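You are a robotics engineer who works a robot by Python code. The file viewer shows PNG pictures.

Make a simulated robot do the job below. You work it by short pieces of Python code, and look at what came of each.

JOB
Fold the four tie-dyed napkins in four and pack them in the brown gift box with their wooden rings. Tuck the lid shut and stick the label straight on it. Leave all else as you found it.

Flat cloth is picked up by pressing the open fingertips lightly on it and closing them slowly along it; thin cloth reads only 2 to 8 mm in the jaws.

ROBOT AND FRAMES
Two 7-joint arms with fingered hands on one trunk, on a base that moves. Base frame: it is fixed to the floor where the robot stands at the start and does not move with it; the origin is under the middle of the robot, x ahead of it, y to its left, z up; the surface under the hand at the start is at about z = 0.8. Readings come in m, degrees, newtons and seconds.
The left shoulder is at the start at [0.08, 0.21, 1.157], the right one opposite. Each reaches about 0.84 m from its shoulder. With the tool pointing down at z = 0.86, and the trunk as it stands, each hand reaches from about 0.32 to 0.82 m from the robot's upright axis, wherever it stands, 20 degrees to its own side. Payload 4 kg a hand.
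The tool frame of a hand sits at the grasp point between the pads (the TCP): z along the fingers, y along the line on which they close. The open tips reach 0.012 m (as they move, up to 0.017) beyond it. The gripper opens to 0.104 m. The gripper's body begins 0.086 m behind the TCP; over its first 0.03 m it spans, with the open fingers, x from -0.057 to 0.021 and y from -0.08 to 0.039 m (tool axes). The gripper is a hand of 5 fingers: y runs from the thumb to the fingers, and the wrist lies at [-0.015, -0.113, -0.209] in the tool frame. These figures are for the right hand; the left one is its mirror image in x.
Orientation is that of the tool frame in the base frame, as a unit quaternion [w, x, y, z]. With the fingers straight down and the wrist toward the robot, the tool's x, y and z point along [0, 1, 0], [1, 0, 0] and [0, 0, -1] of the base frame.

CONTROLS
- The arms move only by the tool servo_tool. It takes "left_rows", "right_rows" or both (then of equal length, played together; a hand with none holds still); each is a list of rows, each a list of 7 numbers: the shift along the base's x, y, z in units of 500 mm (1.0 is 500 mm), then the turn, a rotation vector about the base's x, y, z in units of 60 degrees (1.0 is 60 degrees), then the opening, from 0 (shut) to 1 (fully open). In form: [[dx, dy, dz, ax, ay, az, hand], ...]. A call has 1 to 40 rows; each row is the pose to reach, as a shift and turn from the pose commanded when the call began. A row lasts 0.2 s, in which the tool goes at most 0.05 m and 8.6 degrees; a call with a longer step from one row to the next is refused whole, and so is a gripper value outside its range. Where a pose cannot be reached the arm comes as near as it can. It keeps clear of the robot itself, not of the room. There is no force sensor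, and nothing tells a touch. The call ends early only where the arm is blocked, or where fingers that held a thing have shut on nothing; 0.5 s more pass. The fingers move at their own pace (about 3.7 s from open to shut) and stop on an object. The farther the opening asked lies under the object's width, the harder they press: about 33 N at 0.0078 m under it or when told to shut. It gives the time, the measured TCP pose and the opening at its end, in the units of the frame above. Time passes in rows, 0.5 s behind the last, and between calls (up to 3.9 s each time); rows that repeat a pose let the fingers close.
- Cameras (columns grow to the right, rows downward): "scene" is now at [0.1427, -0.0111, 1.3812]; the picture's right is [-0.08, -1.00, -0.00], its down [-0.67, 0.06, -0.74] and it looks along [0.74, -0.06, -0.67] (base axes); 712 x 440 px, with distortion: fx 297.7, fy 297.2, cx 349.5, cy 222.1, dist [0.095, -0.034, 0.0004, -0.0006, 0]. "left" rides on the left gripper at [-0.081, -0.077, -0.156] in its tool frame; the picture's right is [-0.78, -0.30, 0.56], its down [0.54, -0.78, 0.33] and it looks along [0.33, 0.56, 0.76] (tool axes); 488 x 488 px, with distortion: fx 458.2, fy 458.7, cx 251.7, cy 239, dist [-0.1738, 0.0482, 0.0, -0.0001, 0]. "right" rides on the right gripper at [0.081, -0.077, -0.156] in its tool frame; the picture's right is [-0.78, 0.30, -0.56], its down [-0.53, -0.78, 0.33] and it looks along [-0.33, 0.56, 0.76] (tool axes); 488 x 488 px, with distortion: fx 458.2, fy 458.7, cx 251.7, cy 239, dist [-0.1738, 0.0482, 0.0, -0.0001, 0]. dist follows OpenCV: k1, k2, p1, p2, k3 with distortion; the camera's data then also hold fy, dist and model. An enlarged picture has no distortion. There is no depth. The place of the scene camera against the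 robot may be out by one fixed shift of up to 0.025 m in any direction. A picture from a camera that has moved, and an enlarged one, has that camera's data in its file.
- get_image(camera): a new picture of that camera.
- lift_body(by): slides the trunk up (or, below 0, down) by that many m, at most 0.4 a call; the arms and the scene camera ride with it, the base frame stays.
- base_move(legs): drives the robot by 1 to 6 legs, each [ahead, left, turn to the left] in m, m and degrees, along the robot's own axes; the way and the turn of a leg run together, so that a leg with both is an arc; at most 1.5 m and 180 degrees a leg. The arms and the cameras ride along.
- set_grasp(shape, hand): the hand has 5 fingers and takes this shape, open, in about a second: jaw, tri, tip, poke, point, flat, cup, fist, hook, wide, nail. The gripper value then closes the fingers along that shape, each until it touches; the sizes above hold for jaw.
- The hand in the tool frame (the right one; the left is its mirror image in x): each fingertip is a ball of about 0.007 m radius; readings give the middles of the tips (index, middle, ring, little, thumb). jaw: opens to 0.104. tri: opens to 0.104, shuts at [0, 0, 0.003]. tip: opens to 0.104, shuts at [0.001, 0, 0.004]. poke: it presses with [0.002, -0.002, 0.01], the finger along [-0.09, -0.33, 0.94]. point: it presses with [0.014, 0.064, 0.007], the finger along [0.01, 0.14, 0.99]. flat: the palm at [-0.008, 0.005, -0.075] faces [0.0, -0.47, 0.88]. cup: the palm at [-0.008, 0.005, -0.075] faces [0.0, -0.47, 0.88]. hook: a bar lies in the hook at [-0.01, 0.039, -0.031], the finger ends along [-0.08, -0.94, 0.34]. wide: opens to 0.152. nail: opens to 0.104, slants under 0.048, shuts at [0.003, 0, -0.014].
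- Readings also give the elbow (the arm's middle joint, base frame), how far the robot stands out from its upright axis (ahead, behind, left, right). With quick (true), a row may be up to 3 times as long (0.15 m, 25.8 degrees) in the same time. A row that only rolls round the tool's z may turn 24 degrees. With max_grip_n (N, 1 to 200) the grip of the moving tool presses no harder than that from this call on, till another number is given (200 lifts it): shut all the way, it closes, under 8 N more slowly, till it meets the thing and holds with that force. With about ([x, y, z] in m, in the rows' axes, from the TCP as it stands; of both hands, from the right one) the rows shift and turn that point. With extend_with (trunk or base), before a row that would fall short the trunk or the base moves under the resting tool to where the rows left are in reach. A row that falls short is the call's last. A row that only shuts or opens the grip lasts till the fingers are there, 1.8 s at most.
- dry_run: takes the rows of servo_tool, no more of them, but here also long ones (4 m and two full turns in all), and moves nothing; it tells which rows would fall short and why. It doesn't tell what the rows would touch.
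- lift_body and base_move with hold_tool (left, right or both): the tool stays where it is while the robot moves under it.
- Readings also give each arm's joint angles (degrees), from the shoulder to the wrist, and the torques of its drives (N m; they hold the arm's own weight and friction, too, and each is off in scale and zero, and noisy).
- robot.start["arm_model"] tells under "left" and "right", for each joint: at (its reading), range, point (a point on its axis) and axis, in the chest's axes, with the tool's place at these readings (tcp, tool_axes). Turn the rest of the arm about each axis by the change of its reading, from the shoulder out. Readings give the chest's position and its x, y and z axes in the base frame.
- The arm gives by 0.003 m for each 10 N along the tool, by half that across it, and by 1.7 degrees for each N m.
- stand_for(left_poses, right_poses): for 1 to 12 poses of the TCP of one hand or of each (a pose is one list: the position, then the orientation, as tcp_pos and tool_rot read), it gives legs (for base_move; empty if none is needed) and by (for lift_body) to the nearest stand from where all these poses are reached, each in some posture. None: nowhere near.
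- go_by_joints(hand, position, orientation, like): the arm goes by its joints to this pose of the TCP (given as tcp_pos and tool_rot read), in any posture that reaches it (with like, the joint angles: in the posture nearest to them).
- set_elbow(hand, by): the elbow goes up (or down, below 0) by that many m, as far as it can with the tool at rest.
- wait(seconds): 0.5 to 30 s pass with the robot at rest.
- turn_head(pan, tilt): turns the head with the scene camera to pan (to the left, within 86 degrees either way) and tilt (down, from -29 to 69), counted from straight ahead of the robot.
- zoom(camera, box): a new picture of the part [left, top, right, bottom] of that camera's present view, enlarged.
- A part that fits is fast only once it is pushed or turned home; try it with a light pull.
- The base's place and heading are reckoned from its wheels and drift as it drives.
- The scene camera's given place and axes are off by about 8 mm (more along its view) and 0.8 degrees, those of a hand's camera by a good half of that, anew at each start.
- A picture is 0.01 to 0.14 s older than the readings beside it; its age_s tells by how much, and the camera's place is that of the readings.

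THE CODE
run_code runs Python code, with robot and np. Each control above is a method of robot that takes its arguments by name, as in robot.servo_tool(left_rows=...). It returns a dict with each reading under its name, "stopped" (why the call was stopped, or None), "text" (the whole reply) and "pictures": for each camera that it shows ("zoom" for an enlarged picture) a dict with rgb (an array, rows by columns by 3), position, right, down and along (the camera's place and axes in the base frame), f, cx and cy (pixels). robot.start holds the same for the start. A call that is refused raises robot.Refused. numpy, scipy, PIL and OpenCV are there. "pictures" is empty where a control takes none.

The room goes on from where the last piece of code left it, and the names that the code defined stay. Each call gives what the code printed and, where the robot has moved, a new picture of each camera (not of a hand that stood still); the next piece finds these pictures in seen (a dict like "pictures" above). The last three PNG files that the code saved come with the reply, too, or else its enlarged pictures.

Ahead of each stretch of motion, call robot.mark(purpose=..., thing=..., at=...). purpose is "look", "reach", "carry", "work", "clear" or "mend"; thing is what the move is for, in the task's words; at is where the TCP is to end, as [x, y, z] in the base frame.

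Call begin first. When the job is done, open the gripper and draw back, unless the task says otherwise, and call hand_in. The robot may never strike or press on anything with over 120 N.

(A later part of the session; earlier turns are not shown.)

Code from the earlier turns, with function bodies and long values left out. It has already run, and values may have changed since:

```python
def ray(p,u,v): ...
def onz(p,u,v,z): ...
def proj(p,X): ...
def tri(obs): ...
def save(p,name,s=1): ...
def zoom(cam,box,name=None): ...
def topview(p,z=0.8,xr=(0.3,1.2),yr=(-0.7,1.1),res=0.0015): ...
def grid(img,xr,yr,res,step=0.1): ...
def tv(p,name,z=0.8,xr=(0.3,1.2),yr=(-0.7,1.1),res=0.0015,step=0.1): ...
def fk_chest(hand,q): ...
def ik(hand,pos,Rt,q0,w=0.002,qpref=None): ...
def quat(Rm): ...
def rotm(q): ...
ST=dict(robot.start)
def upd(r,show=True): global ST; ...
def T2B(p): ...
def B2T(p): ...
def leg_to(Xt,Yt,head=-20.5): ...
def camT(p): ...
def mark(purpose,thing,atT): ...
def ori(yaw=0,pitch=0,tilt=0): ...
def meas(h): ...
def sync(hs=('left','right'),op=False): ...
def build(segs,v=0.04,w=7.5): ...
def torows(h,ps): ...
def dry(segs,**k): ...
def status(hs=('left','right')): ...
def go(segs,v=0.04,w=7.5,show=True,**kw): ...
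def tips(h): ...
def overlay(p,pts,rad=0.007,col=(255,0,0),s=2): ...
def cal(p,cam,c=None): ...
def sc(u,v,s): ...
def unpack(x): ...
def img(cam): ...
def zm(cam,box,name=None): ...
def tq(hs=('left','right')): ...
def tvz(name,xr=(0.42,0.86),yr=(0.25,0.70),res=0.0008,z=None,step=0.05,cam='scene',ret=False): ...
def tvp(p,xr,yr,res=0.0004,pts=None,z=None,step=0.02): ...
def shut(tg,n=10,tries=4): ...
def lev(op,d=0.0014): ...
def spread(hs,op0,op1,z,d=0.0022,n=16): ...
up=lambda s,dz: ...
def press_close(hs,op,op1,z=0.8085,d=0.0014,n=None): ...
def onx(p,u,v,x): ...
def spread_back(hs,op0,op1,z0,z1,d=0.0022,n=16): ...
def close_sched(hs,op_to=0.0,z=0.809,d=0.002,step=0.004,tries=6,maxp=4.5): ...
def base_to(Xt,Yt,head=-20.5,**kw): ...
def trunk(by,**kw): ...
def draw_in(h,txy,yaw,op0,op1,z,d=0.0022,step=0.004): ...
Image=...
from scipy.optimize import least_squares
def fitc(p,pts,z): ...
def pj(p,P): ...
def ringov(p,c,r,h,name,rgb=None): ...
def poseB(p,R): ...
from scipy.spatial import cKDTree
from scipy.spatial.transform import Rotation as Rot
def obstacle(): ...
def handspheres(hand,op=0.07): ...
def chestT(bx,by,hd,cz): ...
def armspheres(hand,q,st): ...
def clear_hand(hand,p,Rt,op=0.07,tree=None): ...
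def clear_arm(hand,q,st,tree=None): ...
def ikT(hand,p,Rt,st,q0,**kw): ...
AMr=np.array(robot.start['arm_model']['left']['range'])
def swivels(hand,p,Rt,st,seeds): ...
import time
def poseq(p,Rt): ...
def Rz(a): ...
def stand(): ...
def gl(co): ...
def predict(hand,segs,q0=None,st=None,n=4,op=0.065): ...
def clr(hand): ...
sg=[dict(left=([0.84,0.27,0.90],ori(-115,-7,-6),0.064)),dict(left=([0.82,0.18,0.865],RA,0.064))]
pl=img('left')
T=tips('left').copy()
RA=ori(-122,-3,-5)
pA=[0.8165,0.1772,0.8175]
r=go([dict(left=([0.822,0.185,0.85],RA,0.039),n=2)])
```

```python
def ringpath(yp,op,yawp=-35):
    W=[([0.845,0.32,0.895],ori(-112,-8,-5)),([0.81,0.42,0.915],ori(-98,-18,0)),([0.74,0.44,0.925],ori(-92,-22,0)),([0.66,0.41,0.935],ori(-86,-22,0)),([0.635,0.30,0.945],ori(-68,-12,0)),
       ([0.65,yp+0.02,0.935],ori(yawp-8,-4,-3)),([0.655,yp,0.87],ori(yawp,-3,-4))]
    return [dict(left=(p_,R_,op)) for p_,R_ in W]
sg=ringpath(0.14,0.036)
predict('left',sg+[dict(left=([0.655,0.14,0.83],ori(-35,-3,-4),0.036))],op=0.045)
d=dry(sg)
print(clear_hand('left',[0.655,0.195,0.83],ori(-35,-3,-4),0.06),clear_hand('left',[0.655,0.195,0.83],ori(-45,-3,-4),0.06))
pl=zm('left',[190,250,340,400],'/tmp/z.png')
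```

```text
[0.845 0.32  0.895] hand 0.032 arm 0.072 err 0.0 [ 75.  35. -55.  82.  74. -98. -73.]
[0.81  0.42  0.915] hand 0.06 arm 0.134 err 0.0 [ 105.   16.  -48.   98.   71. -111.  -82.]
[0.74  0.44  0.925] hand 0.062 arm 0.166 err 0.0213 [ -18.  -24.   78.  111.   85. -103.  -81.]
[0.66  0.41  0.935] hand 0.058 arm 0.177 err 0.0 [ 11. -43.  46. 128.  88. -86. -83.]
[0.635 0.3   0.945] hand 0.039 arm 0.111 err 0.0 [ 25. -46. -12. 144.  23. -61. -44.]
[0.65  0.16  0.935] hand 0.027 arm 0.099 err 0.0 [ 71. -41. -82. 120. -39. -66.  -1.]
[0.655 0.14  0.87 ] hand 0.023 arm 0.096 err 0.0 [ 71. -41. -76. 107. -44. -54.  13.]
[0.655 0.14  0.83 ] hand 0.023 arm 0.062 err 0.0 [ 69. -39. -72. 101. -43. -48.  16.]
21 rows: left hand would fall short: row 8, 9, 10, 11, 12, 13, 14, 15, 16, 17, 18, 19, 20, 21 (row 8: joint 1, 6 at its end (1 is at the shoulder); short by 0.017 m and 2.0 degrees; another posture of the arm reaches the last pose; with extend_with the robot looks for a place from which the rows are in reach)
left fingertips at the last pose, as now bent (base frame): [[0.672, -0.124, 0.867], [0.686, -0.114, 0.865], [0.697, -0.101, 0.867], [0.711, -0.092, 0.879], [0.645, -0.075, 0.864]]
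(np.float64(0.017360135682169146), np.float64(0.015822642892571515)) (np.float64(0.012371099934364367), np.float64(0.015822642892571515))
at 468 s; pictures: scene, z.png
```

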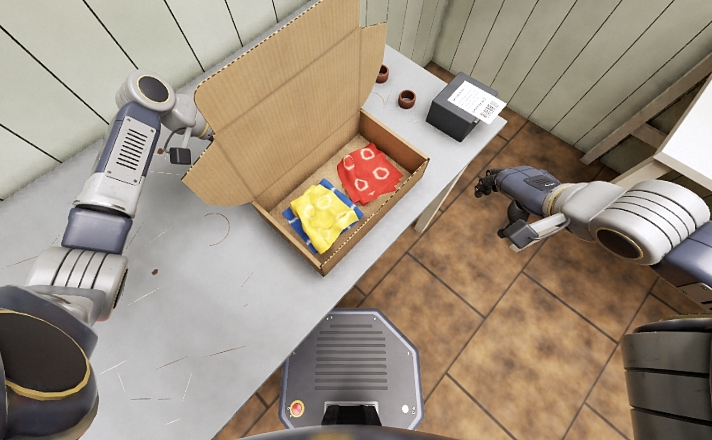

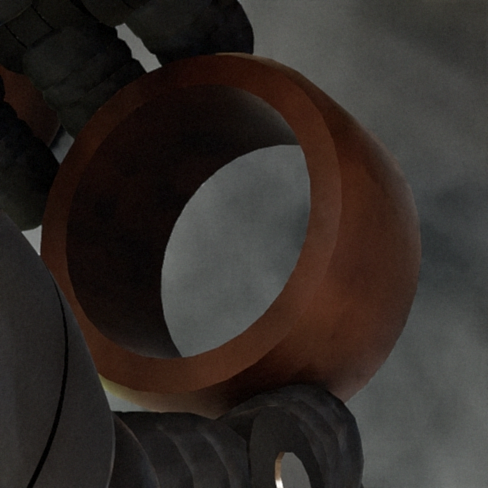

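```python
def bestpost(hand,p,Rt,st,sds):
    best=None
    for q0 in sds:
        q,e1,e2=ikT(hand,p,Rt,st,q0)
        if e1<0.002 and e2<0.5:
            m=min((q-AMr[:,0]).min(),(AMr[:,1]-q).min())
            if best is None or m>best[0]: best=(round(m),np.round(q).astype(int).tolist())
    return best
sds=[[90,30,-60,100,60,-90,-60],[70,10,-40,110,50,-100,-50],[100,40,-80,110,70,-80,-50]]
s0=stand(); t0=time.time()
for cz in (1.255,1.35,1.43):
    st=s0[:3]+(cz,)
    print('cz',cz)
    for p_,yaws in (([0.75,0.405,0.86],(-100,-80,-60)),([0.65,0.36,0.90],(-80,-60,-40)),([0.64,0.27,0.935],(-70,-50,-30))):
        print(p_,[(y,pi,round(float(clear_hand('left',p_,ori(y,pi,0),0.045)[0]),3),bestpost('left',p_,ori(y,pi,0),st,sds[:2])) for y in yaws for pi in (-12,)])
print(time.time()-t0)
```

```text
cz 1.255
[0.75, 0.405, 0.86] [(-100, -12, 0.049, (2, [19, -4, 39, 105, 53, -113, -93])), (-80, -12, 0.049, (10, [82, -14, -13, 114, 47, -105, -90])), (-60, -12, 0.049, (26, [80, -26, -9, 121, 45, -89, -82]))]
[0.65, 0.36, 0.9] [(-80, -12, 0.036, (13, [67, -39, -5, 134, 46, -97, -89])), (-60, -12, 0.04, (9, [67, -56, -4, 138, 46, -74, -87])), (-40, -12, 0.053, (2, [12, -64, -9, 138, -13, -26, 5]))]
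[0.64, 0.27, 0.935] [(-70, -12, 0.034, (8, [58, -49, -34, 139, 18, -71, -65])), (-50, -12, 0.03, (2, [52, -64, -39, 139, -2, -43, -46])), (-30, -12, 0.026, (13, [27, -47, -50, 134, -58, -54, 32]))]
cz 1.35
[0.75, 0.405, 0.86] [(-100, -12, 0.049, (11, [82, -6, -19, 89, 43, -104, -111])), (-80, -12, 0.049, (22, [80, -15, -11, 97, 45, -93, -104])), (-60, -12, 0.049, (28, [79, -26, -7, 103, 47, -77, -96]))]
[0.65, 0.36, 0.9] [(-80, -12, 0.036, (27, [66, -39, -3, 116, 47, -85, -103])), (-60, -12, 0.04, (15, [68, -51, -3, 119, 51, -66, -99])), (-40, -12, 0.053, (4, [69, -62, -6, 119, 56, -43, -97]))]
[0.64, 0.27, 0.935] [(-70, -12, 0.034, (19, [54, -47, -22, 122, 32, -57, -76])), (-50, -12, 0.03, (6, [57, -60, -27, 122, 24, -34, -68])), (-30, -12, 0.026, (2, [53, -64, -35, 118, -35, -15, -1]))]
cz 1.43
[0.75, 0.405, 0.86] [(-100, -12, 0.049, (22, [84, -3, -22, 71, 42, -93, -121])), (-80, -12, 0.049, (26, [81, -12, -11, 79, 46, -83, -114])), (-60, -12, 0.049, (27, [80, -22, -7, 85, 51, -68, -107]))]
[0.65, 0.36, 0.9] [(-80, -12, 0.036, (32, [66, -34, -3, 98, 48, -77, -113])), (-60, -12, 0.04, (22, [78, -44, -4, 101, 52, -66, -114])), (-40, -12, 0.053, (13, [76, -53, -5, 101, 64, -45, -112]))]
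[0.64, 0.27, 0.935] [(-70, -12, 0.034, (23, [56, -43, -19, 106, 42, -50, -90])), (-50, -12, 0.03, (15, [54, -51, -23, 106, 39, -26, -78])), (-30, -12, 0.026, (7, [62, -59, -29, 102, 32, -6, -69]))]
8.047966480255127
at 468 s; pictures: none, as the robot has not moved
```

```python
sg=[dict(left=([0.84,0.31,0.85],ori(-112,-8,-5),0.036))]
predict('left',sg,op=0.045)
r=go(sg); clr('left')
trunk(0.10); status()
def ringpath(yp,op,yawp=-60):
    W=[([0.80,0.40,0.90],ori(-95,-12,0)),([0.74,0.41,0.895],ori(-82,-12,0)),([0.655,0.365,0.915],ori(-75,-12,0)),([0.635,0.28,0.938],ori(-70,-12,0)),
       ([0.645,yp+0.02,0.93],ori(yawp-3,-6,-3)),([0.65,yp,0.87],ori(yawp,-3,-4))]
    return [dict(left=(p_,R_,op)) for p_,R_ in W]
sg=ringpath(0.14,0.036)
predict('left',sg+[dict(left=([0.65,0.14,0.83],ori(-60,-3,-4),0.036))],op=0.045)
d=dry(sg)
```

```text
[0.84 0.31 0.85] hand 0.031 arm 0.069 err 0.0 [ 74.  31. -57.  77.  71. -93. -78.]
t 469.8 4 rows
  left T [0.8393 0.3099 0.8491] err [-0.0007 -0.0001 -0.0009] rot err [-0.3  0.3  0.1] open 0.0382 q [74.3, 31.6, -57.2, 77.0, 71.9, -92.5, -78.6] elb [0.667 0.581 0.994]
left clear hand [0.069 0.033] arm [0.125 0.131]
chest z 1.3554 None
  left T [0.8395 0.3096 0.9483] err [0. 0. 0.] rot err [0. 0. 0.] open 0.0376 q [74.1, 31.6, -57.1, 76.9, 71.8, -92.6, -78.6] elb [0.667 0.581 1.094]
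  right T [ 0.3731 -0.0177  1.0303] err [0. 0. 0.] rot err [0. 0. 0.] open 0.0682 q [100.3, 74.2, -117.6, 129.1, 43.0, -45.9, 28.3] elb [-0.025  0.079  1.283]
[0.8 0.4 0.9] hand 0.046 arm 0.119 err 0.0 [ 105.    3.  -48.   89.   50. -101.  -98.]
[0.74  0.41  0.895] hand 0.038 arm 0.139 err 0.0 [ 105.  -19.  -27.  103.   37. -104. -108.]
[0.655 0.365 0.915] hand 0.022 arm 0.126 err 0.0 [ 101.  -44.  -14.  118.   33.  -98. -118.]
[0.635 0.28  0.938] hand 0.032 arm 0.1 err 0.0 [  97.  -64.  -23.  123.   27.  -78. -116.]
[0.645 0.16  0.93 ] hand 0.025 arm 0.08 err 0.0 [ 90. -64. -50. 109.  -1. -50. -79.]
[0.65 0.14 0.87] hand 0.025 arm 0.073 err 0.0 [ 96. -60. -49.  95.  -2. -42. -77.]
[0.65 0.14 0.83] hand 0.025 arm 0.054 err 0.0 [ 96. -54. -48.  87.   4. -38. -79.]
17 rows: every row is in reach
left fingertips at the last pose, as now bent (base frame): [[0.656, -0.125, 0.868], [0.673, -0.121, 0.867], [0.688, -0.114, 0.869], [0.704, -0.111, 0.881], [0.652, -0.071, 0.866]]
at 472 s; pictures: scene, right, left
```

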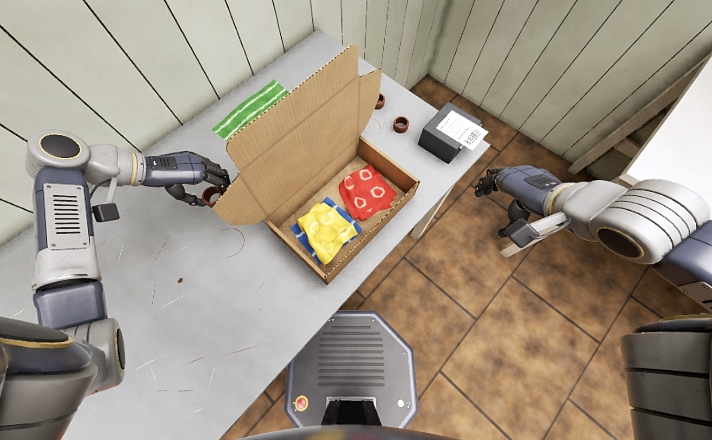

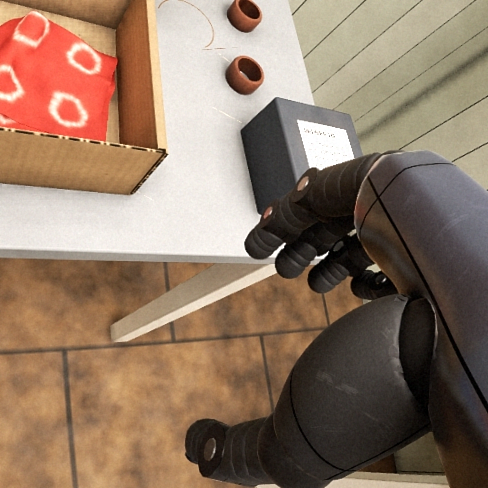

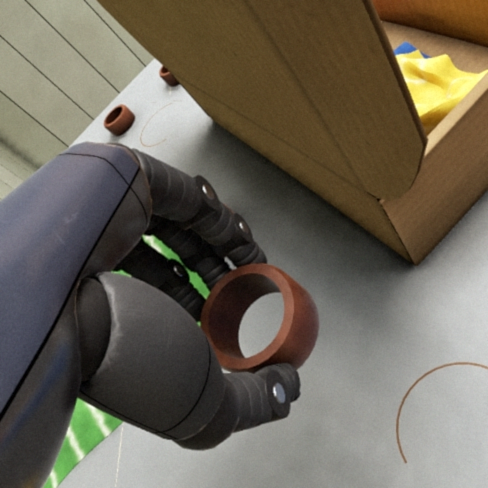

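```python
def ringpose(p,top,bot,hand):
    P0,Rm=meas(hand)[:2]
    def f(x):
        c=P0+Rm@x[:3]; n=Rm@Rot.from_rotvec([x[3],x[4],0]).apply([0,0,-1])
        out=[]
        for pts,s in ((top,1),(bot,-1)):
            for u,v in pts:
                A=onz(p,u,v,0.5); o=np.array(p['position']); dd=A-o
                cc=c+s*0.0115*n; X=o+dd*((cc-o)@n)/(dd@n)
                out.append(np.linalg.norm(X-cc)-0.0175)
        return np.array(out)*1000
    s=least_squares(f,[0,0,0.004,0,0]); return s.x,np.abs(s.fun).max()
pl=zm('left',[190,250,340,400],'/tmp/z.png')
x,e=ringpose(pl,[(66,244),(110,124),(200,79),(290,124),(310,214),(260,314),(170,351),(95,319)],[(162,264),(180,209),(230,159),(298,139),(183,349)],'left')
print(np.round(x[:3],4),np.degrees(x[3:]),e)
def ringpath(yp,op,yawp=-60):
    W=[([0.805,0.405,0.90],ori(-95,-12,0)),([0.735,0.42,0.895],ori(-82,-12,0)),([0.645,0.38,0.915],ori(-75,-12,0)),([0.63,0.28,0.94],ori(-70,-12,0)),
       ([0.645,yp+0.02,0.93],ori(yawp-3,-6,-3))]
    return [dict(left=(p_,R_,op)) for p_,R_ in W]
sg=ringpath(0.14,0.036)
d=dry(sg)
if 'every row' in d['text']:
    r=go(sg); clr('left')
```

```text
[-0.0001 -0.0009  0.0023] [3.5115 4.7412] 0.5367767126438217
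15 rows: every row is in reach
left fingertips at the last pose, as now bent (base frame): [[0.657, -0.104, 0.93], [0.674, -0.102, 0.929], [0.689, -0.095, 0.93], [0.706, -0.093, 0.943], [0.656, -0.05, 0.925]]
t 475.7 15 rows
  left T [0.6448 0.1603 0.9301] err [-0.0002  0.0003  0.0001] rot err [ 0.2 -0.1 -0.3] open 0.0376 q [82.3, -54.8, -53.9, 109.0, -2.0, -51.1, -64.4] elb [0.325 0.371 1.192]
left clear hand [0.033 0.115] arm [0.078 0.234]
at 476 s; pictures: scene, left, z.png
```

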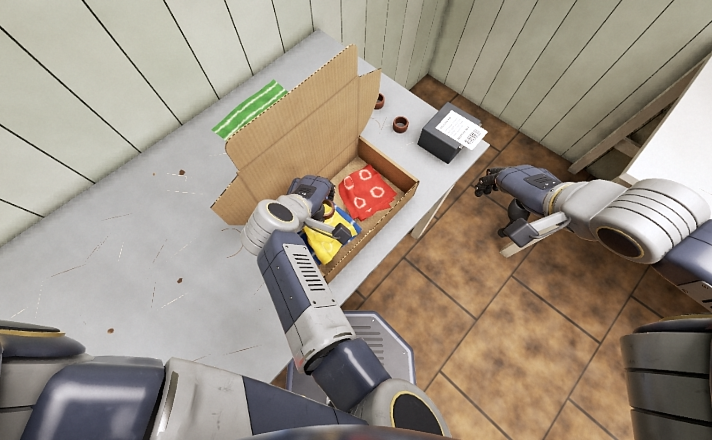

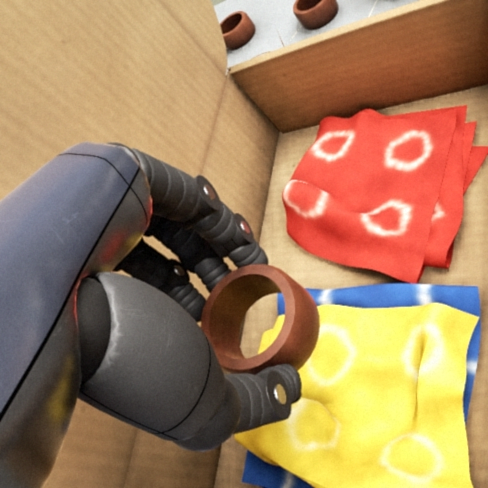

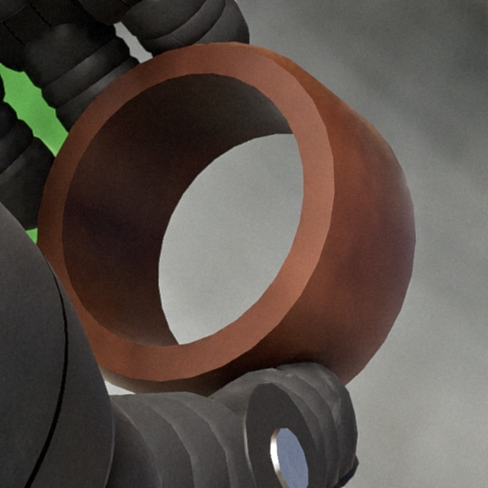

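```python
RP=ori(-52,-3,-5); pP=[0.657,0.185,0.828]
print(clear_hand('left',pP,RP,0.056))
sg=[dict(left=([0.655,0.183,0.875],RP,0.036),n=2),dict(left=(pP,RP,0.036),n=3)]
d=dry(sg)
if 'every row' in d['text']:
    r=go(sg)
    mark('clear','wooden ring',[0.645,0.19,0.93])
    r=go([dict(left=(pP,RP,0.056),n=1),dict(left=([0.654,0.185,0.88],RP,0.058),n=2),dict(left=([0.64,0.20,0.935],ori(-62,-8,-2),0.064),n=2)])
    pl=img('left')
    Image.fromarray(tvp(pl,(0.53,0.76),(-0.08,0.28),res=0.0005,z=0.815)).save('/tmp/t.png')
```

```text
(np.float64(0.014149035541745313), np.float64(0.013931417231612953))
5 rows: every row is in reach
left fingertips at the last pose, as now bent (base frame): [[0.682, -0.085, 0.826], [0.698, -0.079, 0.825], [0.712, -0.07, 0.826], [0.728, -0.065, 0.838], [0.671, -0.031, 0.824]]
t 477.2 5 rows
  left T [0.6567 0.1854 0.8288] err [-0.0003  0.0004  0.0008] rot err [ 0.3  0.1 -0.2] open 0.0372 q [81.2, -45.3, -45.8, 92.6, 6.5, -36.4, -58.6] elb [0.348 0.389 1.155]
t 479.8 5 rows
  left T [0.6394 0.2005 0.9356] err [-0.0006  0.0005  0.0006] rot err [ 0.3  0.1 -0.2] open 0.0644 q [75.0, -55.6, -44.3, 115.5, 7.7, -50.6, -69.9] elb [0.308 0.396 1.198]
at 480 s; pictures: scene, left, t.png
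```

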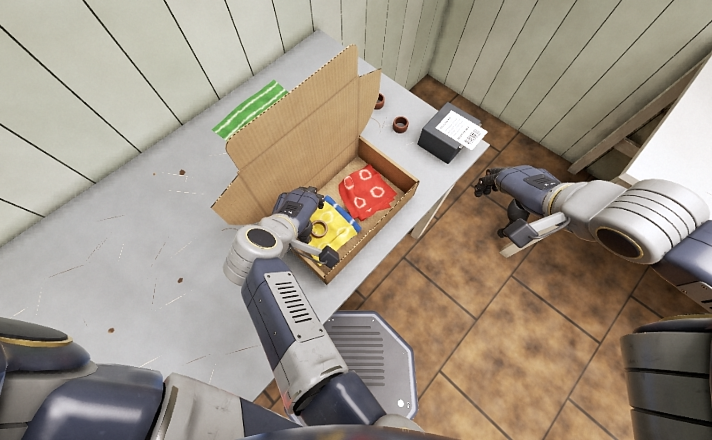

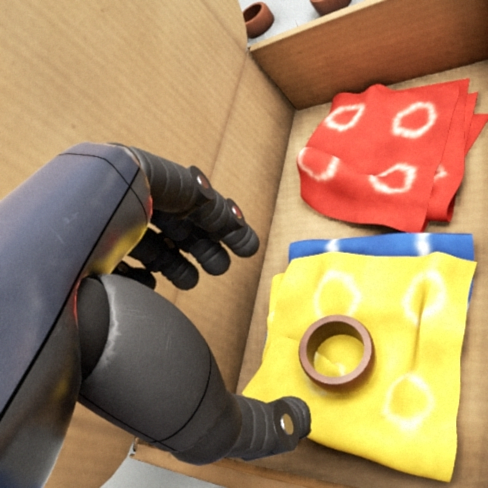

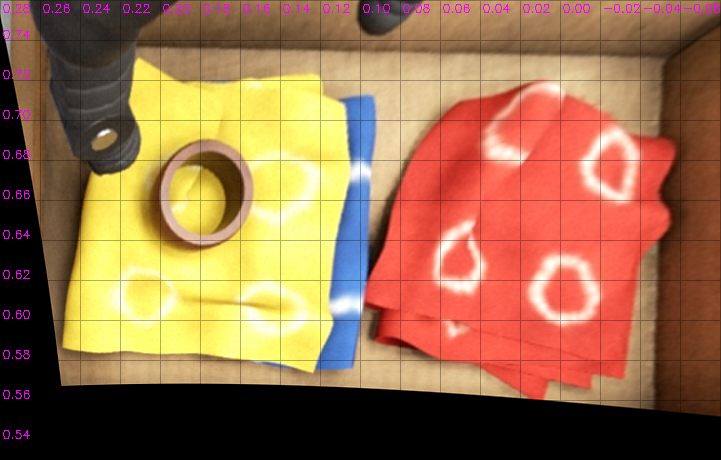

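```python
back=[dict(left=(p_,R_,0.064)) for p_,R_ in [([0.63,0.28,0.94],ori(-70,-12,0)),([0.645,0.385,0.915],ori(-75,-12,0)),([0.735,0.43,0.895],ori(-82,-12,0)),([0.81,0.41,0.91],ori(-95,-12,0)),([0.85,0.31,0.95],ori(-110,-8,-5))]]
d=dry(back)
s0=stand()
for cz in (1.355,1.30,1.255):
    for yaw in (-110,-120):
        print(cz,yaw,np.round(clear_hand('left',[0.832,0.088,0.8175],ori(yaw,-5,-6),0.062),3),swivels('left',[0.832,0.088,0.8175],ori(yaw,-5,-6),s0[:3]+(cz,),[[40,42,-55,60,75,-80,-72],[40,65,-85,50,115,-70,-80]]))
```

```text
14 rows: every row is in reach
left fingertips at the last pose, as now bent (base frame): [[0.874, -0.033, 0.952], [0.887, -0.044, 0.951], [0.899, -0.054, 0.953], [0.913, -0.065, 0.964], [0.93, 0.023, 0.942]]
1.355 -110 [0.02  0.002] [(np.float64(0.0), 17, [17, 47, -45, 19, 86, -57, -88], [0.73, 0.4, 1.14]), (np.float64(0.026), 17, [20, 52, -80, 19, 119, -52, -90], [0.76, 0.41, 1.17])]
1.355 -120 [0.041 0.002] []
1.3 -110 [0.02  0.002] [(np.float64(0.005), 36, [25, 45, -50, 38, 79, -62, -74], [0.74, 0.44, 1.08]), (np.float64(0.038), 36, [31, 56, -86, 38, 112, -51, -75], [0.79, 0.45, 1.13])]
1.3 -120 [0.041 0.002] [(np.float64(-0.002), 24, [20, 51, -48, 26, 83, -68, -87], [0.75, 0.41, 1.1]), (np.float64(0.032), 24, [24, 58, -83, 26, 116, -60, -88], [0.78, 0.41, 1.14])]
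1.255 -110 [0.02  0.002] [(np.float64(0.013), 45, [29, 46, -51, 47, 76, -66, -66], [0.75, 0.45, 1.04]), (np.float64(0.051), 45, [36, 60, -89, 47, 109, -52, -66], [0.8, 0.46, 1.1])]
1.255 -120 [0.041 0.002] [(np.float64(0.013), 36, [25, 51, -50, 38, 80, -72, -78], [0.76, 0.43, 1.06]), (np.float64(0.046), 36, [30, 61, -85, 38, 114, -61, -79], [0.8, 0.44, 1.11])]
at 480 s; pictures: scene
```

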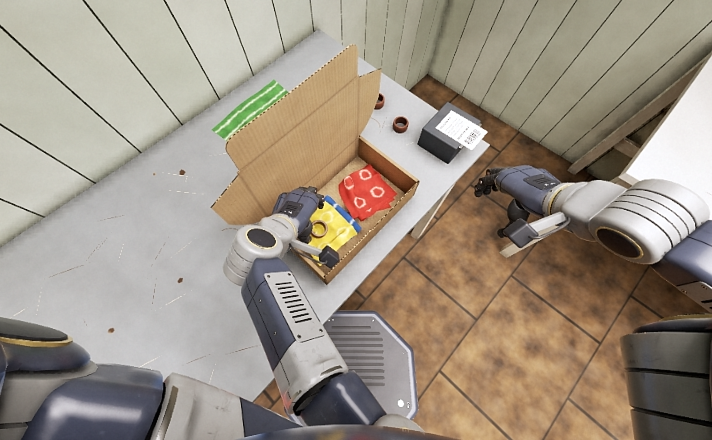

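```python
mark('reach','wooden ring',[0.832,0.088,0.818])
back[-1]=dict(left=([0.855,0.27,0.975],ori(-115,-8,-6),0.064))
r=go(back); clr('left')
trunk(-0.10)
r=robot.set_elbow(hand='left',by=0.09); upd(r); sync(); clr('left')
RB=ori(-117,-5,-6)
sg=[dict(left=([0.84,0.16,0.865],RB,0.064)),dict(left=([0.834,0.092,0.86],RB,0.064))]
predict('left',sg)
```

```text
t 483.9 16 rows
  left T [0.8546 0.271  0.9758] err [-0.0004  0.001   0.0008] rot err [ 0.1 -0.   0.1] open 0.0644 q [41.1, 30.3, -14.5, 71.9, 53.9, -105.6, -81.2] elb [0.675 0.49  1.087]
left clear hand [0.076 0.158] arm [0.078 0.224]
chest z 1.2553 None
t 487.7 stopped None
  left [0.8957, -0.0457, 0.8754] [0.041, 0.916, -0.391, -0.074] open 0.0644 q [71.3, 54.9, -83.4, 71.7, 99.6, -75.2, -74.1] elb [0.925, 0.312, 1.081]
  right [0.3435, -0.147, 0.931] [0.0, 0.949, 0.316, 0.0] open 0.0682 q [100.3, 74.3, -117.6, 129.1, 43.1, -45.9, 28.3] elb [0.003, 0.083, 1.183]
  base [0.4576, 0.2744, -68.6] chest [0.4588, 0.2738, 1.2554] out [0.53, 0.27, 0.51, 0.57]
left clear hand [0.076 0.058] arm [0.137 0.175]
[0.84  0.16  0.865] hand 0.043 arm 0.084 err 0.0 [ 49.  58. -81.  61.  99. -67. -67.]
[0.834 0.092 0.86 ] hand 0.037 arm 0.053 err 0.0 [ 35.  60. -77.  49. 101. -64. -68.]
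at 488 s; pictures: scene, right, left
```

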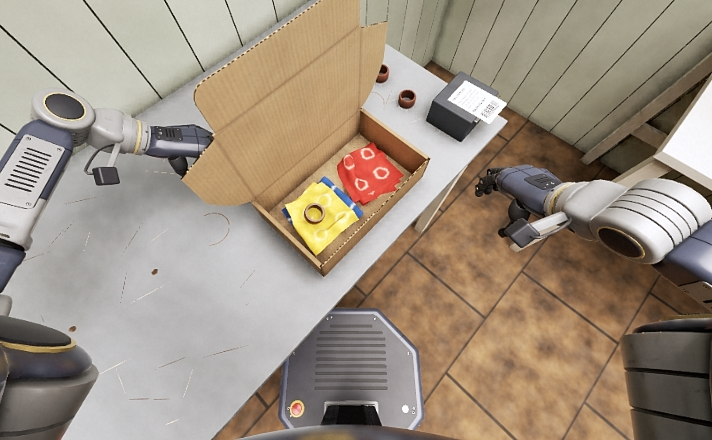

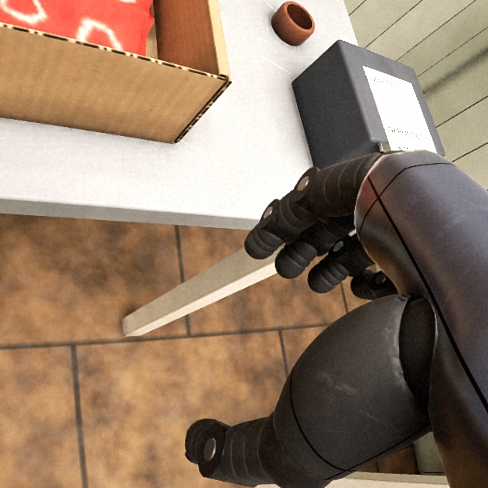

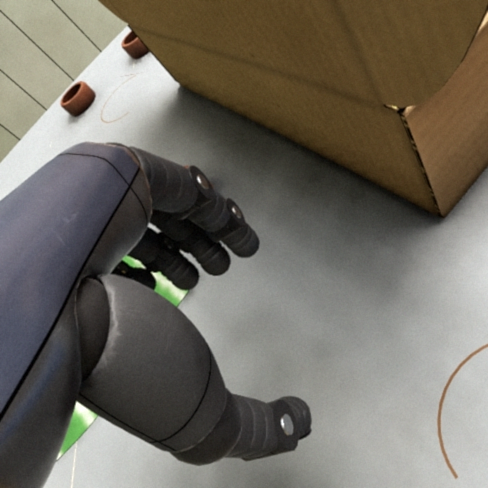

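```python
r=go(sg[:1]); clr('left')
if clear_arm('left',ST['left_joint angles'],stand())[0]>0.065 and not r['stopped']:
    r=go(sg[1:]); clr('left')
pl=img('left')
T=tips('left').copy(); print(T)
Image.fromarray(tvp(pl,(0.74,0.91),(0.0,0.20),res=0.0003,z=0.8242,pts=T)).save('/tmp/t.png')
```

```text
t 488.8 3 rows
  left T [0.8403 0.1591 0.8654] err [ 0.0003 -0.0009  0.0004] rot err [ 0.2 -0.1  0.4] open 0.0644 q [49.3, 57.6, -80.6, 61.3, 98.4, -67.1, -66.9] elb [0.793 0.527 1.093]
left clear hand [0.042 0.05 ] arm [0.083 0.17 ]
t 489.6 2 rows
  left T [0.8339 0.0914 0.8606] err [-0.0001 -0.0006  0.0006] rot err [ 0.1 -0.   0.5] open 0.0644 q [35.0, 59.4, -76.0, 49.4, 99.5, -64.3, -67.0] elb [0.795 0.463 1.099]
left clear hand [0.036 0.045] arm [0.052 0.166]
[[0.8111 0.0592 0.8598]
 [0.8259 0.052  0.8595]
 [0.8407 0.0447 0.8615]
 [0.8561 0.0364 0.8715]
 [0.8517 0.1268 0.8536]]
at 490 s; pictures: scene, left, t.png
```

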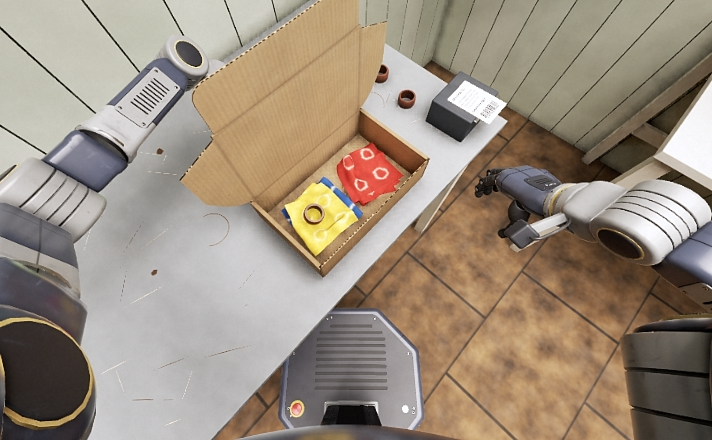

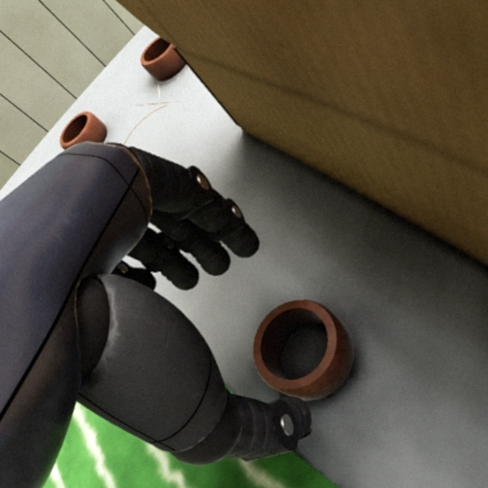

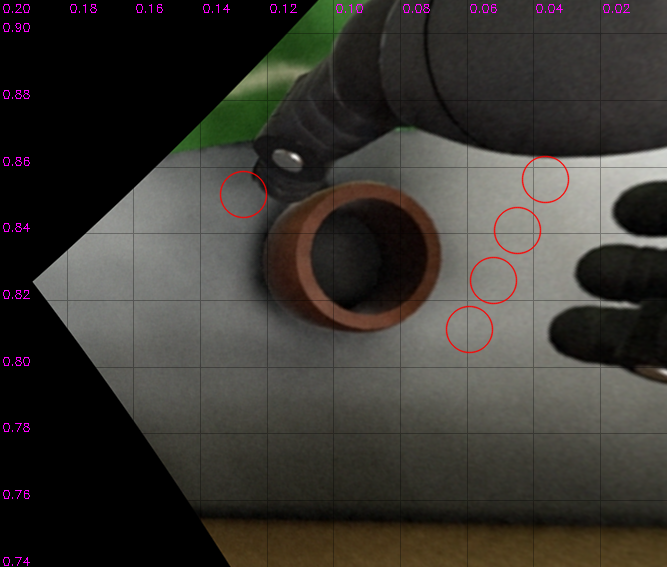

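```python
RB=ori(-117,-3,-5); pB=[0.8322,0.0898,0.8172]
r=go([dict(left=(pB,RB,0.062),n=3),dict(left=(pB,RB,0.037),n=1),dict(left=(pB,RB,0.037),n=1)]); clr('left')
mark('carry','wooden ring',[0.612,0.145,0.83])
if 0.036<ST['left_opening']<0.046:
    r=go([dict(left=([0.836,0.11,0.848],RB,0.037),n=2),dict(left=([0.84,0.31,0.85],ori(-112,-8,-5),0.037))]); clr('left')
    trunk(0.10)
    sg=ringpath(0.14,0.037)
    d=dry(sg)
```

```text
t 492.8 5 rows
  left T [0.8313 0.089  0.8173] err [-0.0009 -0.0008  0.0001] rot err [ 0.1 -0.1  0.4] open 0.0388 q [31.6, 57.2, -77.5, 43.7, 99.5, -60.3, -71.0] elb [0.786 0.45  1.089]
left clear hand [0.028 0.004] arm [0.04  0.127]
t 495.1 8 rows
  left T [0.8391 0.3088 0.8501] err [-0.0009 -0.0012  0.0001] rot err [-0.3  0.1  0.1] open 0.039 q [83.1, 50.3, -88.9, 77.4, 96.6, -72.9, -76.5] elb [0.718 0.65  1.064]
left clear hand [0.069 0.034] arm [0.123 0.15 ]
chest z 1.3556 None
15 rows: every row is in reach
left fingertips at the last pose, as now bent (base frame): [[0.657, -0.104, 0.93], [0.674, -0.102, 0.929], [0.689, -0.095, 0.932], [0.706, -0.094, 0.943], [0.657, -0.051, 0.925]]
at 497 s; pictures: scene, right, left
```

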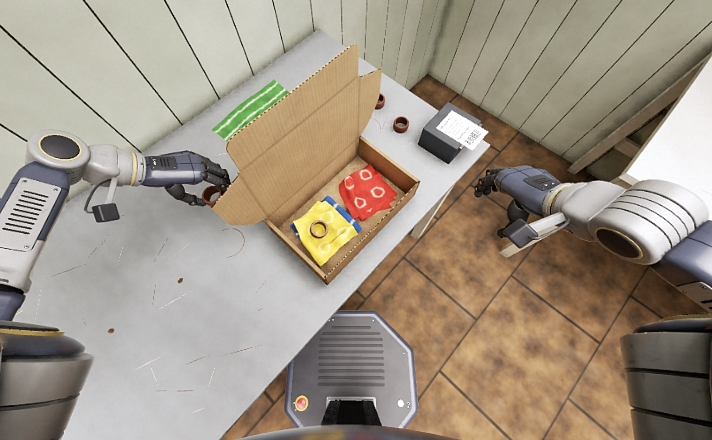

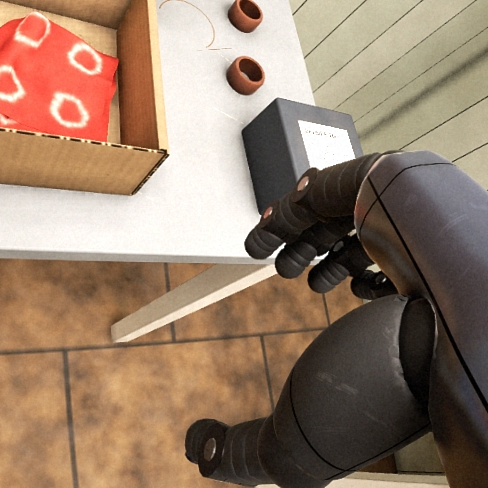

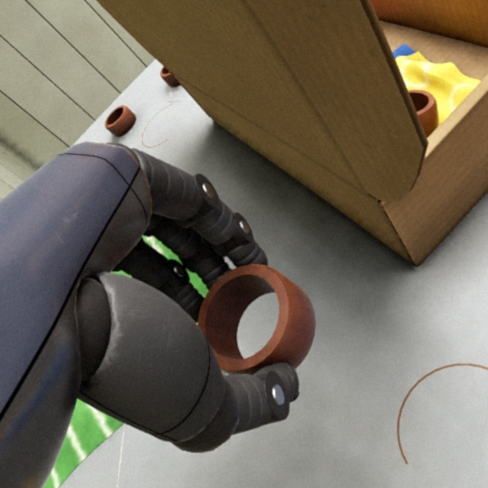

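```python
RP=ori(-62,-3,-5); pP=[0.617,0.149,0.828]
sg=ringpath(0.14,0.037)[:-1]+[dict(left=([0.62,0.17,0.93],ori(-64,-6,-3),0.037)),dict(left=([0.617,0.15,0.875],RP,0.037),n=2),dict(left=(pP,RP,0.037),n=3)]
print(clear_hand('left',pP,RP,0.056))
d=dry(sg)
if 'every row' in d['text']:
    r=go(sg)
    if not r['stopped']:
        mark('clear','wooden ring',[0.63,0.20,0.94])
        r=go([dict(left=(pP,RP,0.056),n=1),dict(left=([0.617,0.15,0.88],RP,0.056),n=2),dict(left=([0.625,0.19,0.94],ori(-66,-9,-2),0.05),n=2)])
    pl=img('left')
    Image.fromarray(tvp(pl,(0.53,0.76),(-0.08,0.28),res=0.0005,z=0.815)).save('/tmp/t.png')
```

```text
(np.float64(0.032210111873652386), np.float64(0.013931417231612953))
19 rows: every row is in reach
left fingertips at the last pose, as now bent (base frame): [[0.627, -0.104, 0.827], [0.644, -0.102, 0.825], [0.659, -0.095, 0.828], [0.676, -0.094, 0.838], [0.626, -0.051, 0.824]]
t 502.1 19 rows
  left T [0.6167 0.1485 0.8288] err [-0.0003 -0.0005  0.0008] rot err [ 0.2 -0.2  0.1] open 0.039 q [81.1, -47.4, -49.7, 89.2, 4.4, -36.8, -63.6] elb [0.341 0.387 1.163]
t 505.4 5 rows
  left T [0.6252 0.1898 0.9405] err [ 0.0002 -0.0002  0.0005] rot err [ 0.2 -0.3  0. ] open 0.0498 q [75.3, -58.0, -44.7, 115.6, 8.9, -51.4, -75.4] elb [0.303 0.392 1.209]
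at 505 s; pictures: scene, left, t.png
```

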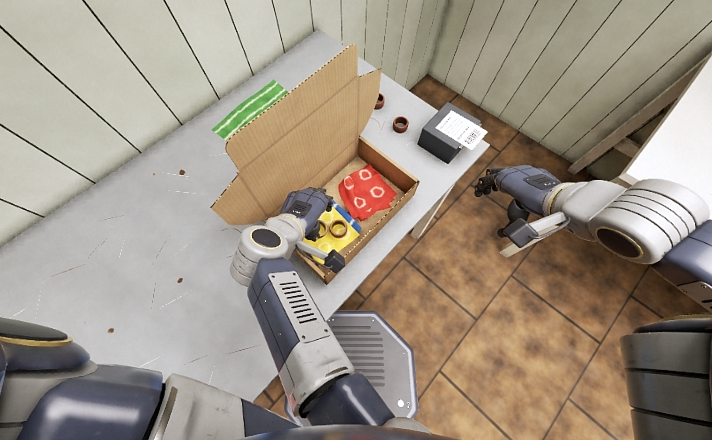

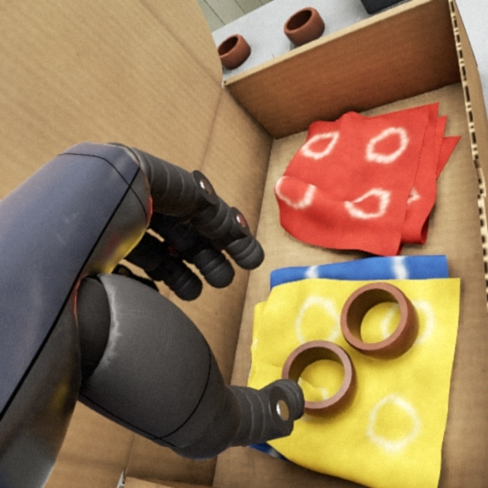

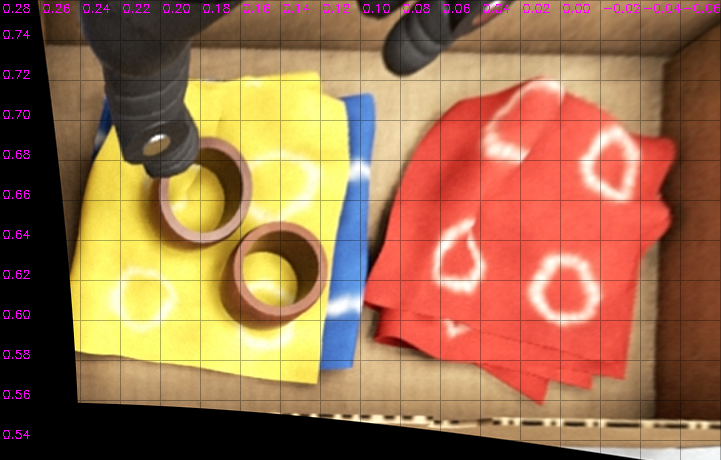

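```python
s0=stand()
for yaw in (-45,-55,-65):
    for p_ in ([0.972,0.115,0.8095],[0.86,0.56,0.8095],[0.81,0.77,0.8095]):
        print(yaw,p_,swivels('left',p_,ori(yaw,1.5,0),s0[:3]+(1.255,),[[40,42,-55,60,75,-60,-50],[60,60,-85,60,100,-50,-50]]))
```

```text
-45 [0.972, 0.115, 0.8095] [(np.float64(0.014), 49, [31, 45, -52, 51, 26, -49, 13], [0.74, 0.45, 1.03]), (np.float64(0.047), 49, [37, 56, -82, 51, 42, -43, 27], [0.79, 0.47, 1.09])]
-45 [0.86, 0.56, 0.8095] [(np.float64(0.179), 17, [90, 3, -12, 96, 35, -89, -72], [0.54, 0.5, 0.95])]
-45 [0.81, 0.77, 0.8095] [(np.float64(0.215), 2, [105, 26, 6, 69, 32, -104, -102], [0.61, 0.59, 0.98])]
-55 [0.972, 0.115, 0.8095] [(np.float64(0.027), 47, [33, 47, -54, 49, 38, -47, -2], [0.75, 0.46, 1.04]), (np.float64(0.06), 47, [38, 59, -86, 49, 57, -38, 11], [0.8, 0.48, 1.1])]
-55 [0.86, 0.56, 0.8095] [(np.float64(0.194), 13, [94, 7, -17, 92, 37, -94, -80], [0.55, 0.52, 0.95])]
-55 [0.81, 0.77, 0.8095] [(np.float64(0.218), 2, [105, 29, 4, 65, 31, -108, -109], [0.62, 0.61, 0.98])]
-65 [0.972, 0.115, 0.8095] [(np.float64(0.039), 43, [34, 50, -57, 45, 51, -47, -19], [0.76, 0.46, 1.05]), (np.float64(0.071), 43, [38, 62, -91, 45, 76, -35, -10], [0.81, 0.47, 1.12])]
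-65 [0.86, 0.56, 0.8095] [(np.float64(0.207), 8, [99, 11, -24, 88, 40, -98, -86], [0.56, 0.54, 0.96])]
-65 [0.81, 0.77, 0.8095] [(np.float64(0.222), 2, [105, 32, 2, 60, 30, -111, -117], [0.62, 0.62, 0.99])]
at 505 s; pictures: none, as the robot has not moved
```

```python
mark('reach','green napkin',[0.972,0.115,0.81])
RGn=ori(-62,1.5,0)
back=[dict(left=(p_,R_,0.03)) for p_,R_ in [([0.63,0.28,0.94],ori(-70,-12,0)),([0.645,0.385,0.915],ori(-75,-12,0)),([0.735,0.43,0.895],ori(-78,-12,0)),([0.84,0.41,0.92],ori(-72,-8,0)),([0.93,0.30,0.97],ori(-65,-2,0))]]
d=dry(back)
if 'every row' in d['text']:
    r=go(back); clr('left')
    trunk(-0.10)
    sg=[dict(left=([0.972,0.125,0.85],RGn,0.03))]
    predict('left',sg)
```

```text
16 rows: every row is in reach
left fingertips at the last pose, as now bent (base frame): [[0.973, -0.077, 0.968], [0.99, -0.076, 0.968], [1.006, -0.076, 0.971], [1.021, -0.075, 0.984], [0.973, -0.012, 0.967]]
t 509.2 16 rows
  left T [0.9297 0.2997 0.9706] err [-0.0003 -0.0003  0.0006] rot err [ 0.3  0.1 -0.1] open 0.0298 q [46.3, 20.0, -15.5, 88.3, 33.4, -80.2, -45.3] elb [0.626 0.503 1.067]
left clear hand [0.055 0.158] arm [0.087 0.204]
chest z 1.2558 None
[0.972 0.125 0.85 ] hand 0.04 arm 0.0 err 0.0 [ 23.  42. -20.  55.  27. -61. -23.]
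at 511 s; pictures: scene, right, left
```

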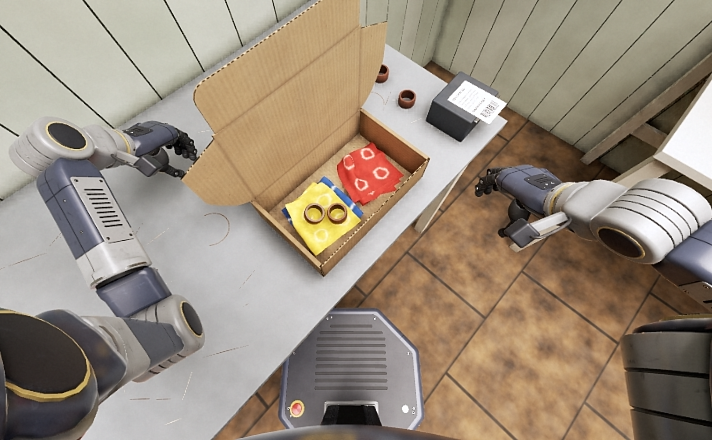

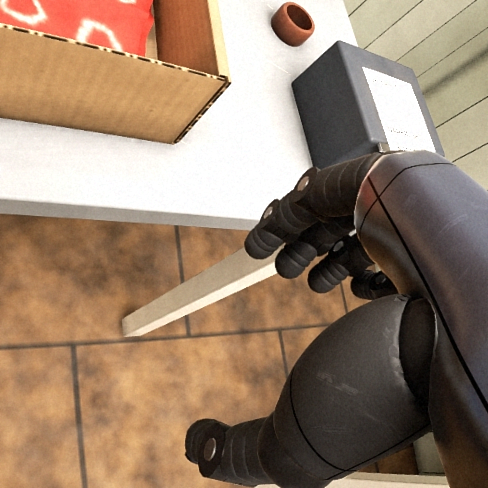

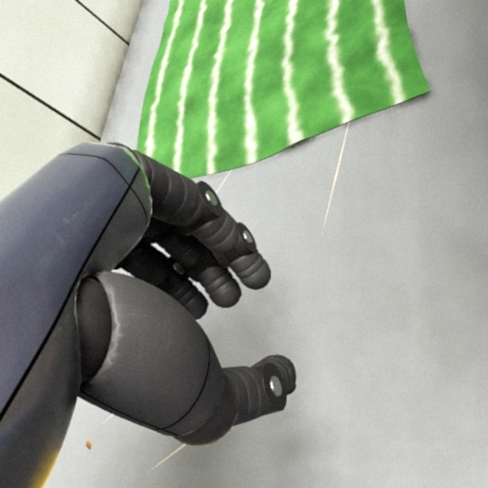

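```python
pl=img('left')
print([np.round(onz(pl,u,v,0.802),3) for u,v in [(430,92),(348,124),(250,163),(190,180),(404,0),(165,30)]])
r=robot.set_elbow(hand='left',by=0.10); upd(r); sync(); clr('left')
sg=[dict(left=([0.974,0.125,0.84],RGn,0.03)),dict(left=([0.974,0.122,0.8092],RGn,0.03),n=3)]
predict('left',sg+[dict(left=([0.885,0.48,0.8092],RGn,0.03))])
```

```text
[array([0.866, 0.152, 0.802]), array([0.919, 0.159, 0.802]), array([0.994, 0.167, 0.802]), array([1.051, 0.166, 0.802]), array([0.874, 0.065, 0.802]), array([ 1.129, -0.044,  0.802])]
t 513.8 stopped None
  left [0.976, -0.0456, 0.8705] [0.017, 0.999, 0.038, 0.001] open 0.0298 q [-16.8, 50.6, 89.1, 88.3, -11.6, -88.8, -89.2] elb [0.683, 0.046, 1.066]
  right [0.3429, -0.1472, 0.9305] [0.0, 0.949, 0.316, 0.0] open 0.0682 q [100.4, 74.1, -117.8, 129.1, 42.8, -45.8, 28.3] elb [0.004, 0.084, 1.183]
  base [0.4576, 0.2744, -68.6] chest [0.458, 0.2729, 1.2563] out [0.55, 0.27, 0.46, 0.57]
left clear hand [0.031 0.058] arm [-0.028  0.181]
[0.974 0.125 0.84 ] hand 0.04 arm -0.044 err 0.0 [-15.  59.  81.  53. -28. -59. -64.]
[0.974 0.122 0.809] hand 0.075 arm -0.049 err 0.0 [-13.  58.  81.  47. -27. -54. -64.]
[0.885 0.48  0.809] hand 0.031 arm -0.03 err 0.0 [   0.   34.   93.   91.   -0.  -99. -105.]
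at 514 s; pictures: scene
```

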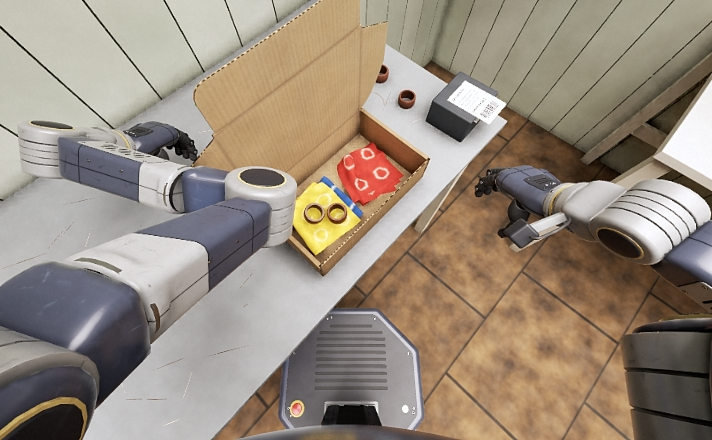

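```python
mark('mend','elbow away from the lid',list(meas('left')[0]))
r=robot.set_elbow(hand='left',by=-0.10); upd(r); sync(); clr('left')
zm('scene',[150,40,450,290],'/tmp/z.png')
```

```text
t 515.6 stopped None
  left [0.9766, -0.0444, 0.8702] [0.016, 0.999, 0.039, 0.001] open 0.0298 q [9.5, 22.1, 32.7, 88.2, 21.2, -86.2, -57.1] elb [0.724, 0.19, 0.971]
  right [0.3433, -0.1467, 0.9309] [0.0, 0.949, 0.316, 0.0] open 0.0682 q [100.3, 74.2, -117.6, 129.1, 43.0, -45.9, 28.3] elb [0.004, 0.083, 1.183]
  base [0.4576, 0.2744, -68.6] chest [0.4583, 0.2738, 1.2557] out [0.55, 0.27, 0.47, 0.57]
left clear hand [0.031 0.057] arm [0.042 0.108]
at 516 s; pictures: scene, z.png
```

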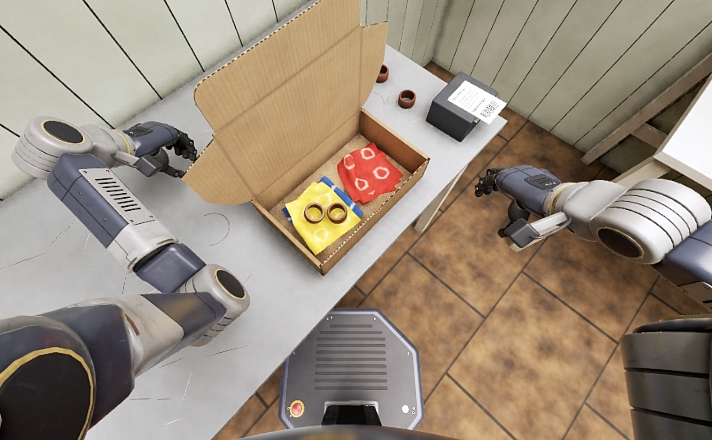

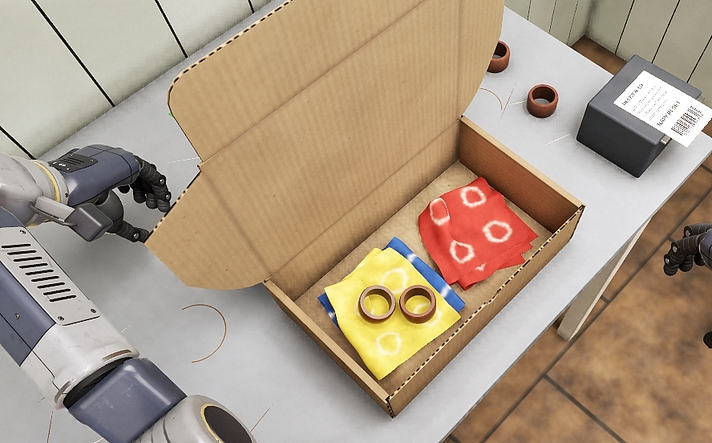

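```python
def jointpath(hand,q1,n=10,op=0.03):
    st=stand(); pc,Rc=chestT(*st); q0=np.array(ST[hand+'_joint angles'],float)
    for t in np.linspace(0,1,n+1):
        q=q0+(np.array(q1)-q0)*t; p,Rm,pts=fk_chest(hand,q); p=Rc@p+pc; Rm=Rc@Rm
        print(round(t,1),np.round(p,3),'hand',np.round(clear_hand(hand,p,Rm,op),3),'arm',np.round(clear_arm(hand,q,st)[:2],3))
pH=[0.965,0.25,0.90]
q1,e1,e2=ikT('left',pH,RGn,stand(),[62,52,-82,82,65,-50,-15]); print(np.round(q1),e1,e2)
jointpath('left',q1)
```

```text
[ 69.  57. -81.  80.  61. -57.  -8.] 2.8076900428576005e-08 7.289186260228901e-05
0.0 [0.931 0.298 0.872] hand [0.032 0.059] arm [0.042 0.108]
0.1 [0.953 0.26  0.911] hand [0.042 0.096] arm [0.035 0.114]
0.2 [0.967 0.228 0.947] hand [0.052 0.131] arm [0.033 0.121]
0.3 [0.976 0.202 0.978] hand [0.057 0.16 ] arm [0.035 0.129]
0.4 [0.98  0.183 1.   ] hand [0.056 0.181] arm [0.043 0.139]
0.5 [0.98 0.17 1.01] hand [0.056 0.192] arm [0.055 0.15 ]
0.6 [0.978 0.165 1.009] hand [0.056 0.191] arm [0.068 0.163]
0.7 [0.975 0.17  0.996] hand [0.056 0.179] arm [0.082 0.177]
0.8 [0.973 0.184 0.972] hand [0.058 0.156] arm [0.097 0.193]
0.9 [0.97  0.211 0.939] hand [0.061 0.125] arm [0.11 0.21]
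1.0 [0.965 0.25  0.9  ] hand [0.066 0.087] arm [0.123 0.214]
at 516 s; pictures: none, as the robot has not moved
```

```python
mark('reach','green napkin',[0.974,0.125,0.81])
pH=[0.97,0.22,0.88]
q1,e1,e2=ikT('left',pH,RGn,stand(),[62,55,-82,76,62,-52,-8]); print(np.round(q1),e1,e2)
jointpath('left',q1,n=5)
pq=poseq(pH,RGn)
r=robot.go_by_joints(hand='left',position=[float(v) for v in pq[:3]],orientation=[float(v) for v in pq[3:]],like=[float(v) for v in q1]); upd(r); sync(); clr('left')
sg=[dict(left=([0.974,0.128,0.84],RGn,0.03)),dict(left=([0.974,0.125,0.8092],RGn,0.03),n=3)]
predict('left',sg+[dict(left=([0.885,0.48,0.8092],RGn,0.03))])
```

```text
[ 63.  57. -81.  73.  60. -53.  -7.] 5.9872410862100605e-09 1.9586856886443476e-05
0.0 [0.931 0.298 0.872] hand [0.032 0.059] arm [0.042 0.108]
0.2 [0.963 0.217 0.94 ] hand [0.049 0.124] arm [0.028 0.121]
0.4 [0.971 0.163 0.986] hand [0.052 0.168] arm [0.032 0.139]
0.6 [0.968 0.139 0.991] hand [0.052 0.173] arm [0.054 0.163]
0.8 [0.967 0.154 0.951] hand [0.057 0.136] arm [0.08  0.193]
1.0 [0.97 0.22 0.88] hand [0.071 0.067] arm [0.111 0.194]
t 519.9 stopped None
  left [0.9857, -0.1339, 0.8799] [-0.014, 0.998, 0.066, -0.002] open 0.0298 q [62.4, 57.7, -81.7, 73.0, 60.8, -52.5, -6.7] elb [0.935, 0.273, 1.094]
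  right [0.3436, -0.1468, 0.9308] [0.0, 0.949, 0.316, 0.0] open 0.0682 q [100.4, 74.1, -117.8, 129.1, 42.9, -45.8, 28.3] elb [0.004, 0.083, 1.183]
  base [0.4576, 0.2744, -68.6] chest [0.4588, 0.2735, 1.2563] out [0.64, 0.27, 0.51, 0.57]
left clear hand [0.072 0.067] arm [0.111 0.195]
[0.974 0.128 0.84 ] hand 0.073 arm 0.072 err 0.0 [ 42.  58. -79.  53.  60. -44.  -4.]
[0.974 0.125 0.809] hand 0.075 arm 0.064 err 0.0 [ 39.  56. -79.  48.  62. -40.  -7.]
[0.885 0.48  0.809] hand 0.031 arm 0.091 err 0.0 [ 105.   79. -132.   91.  109.  -19.  -48.]
at 520 s; pictures: scene, left
```

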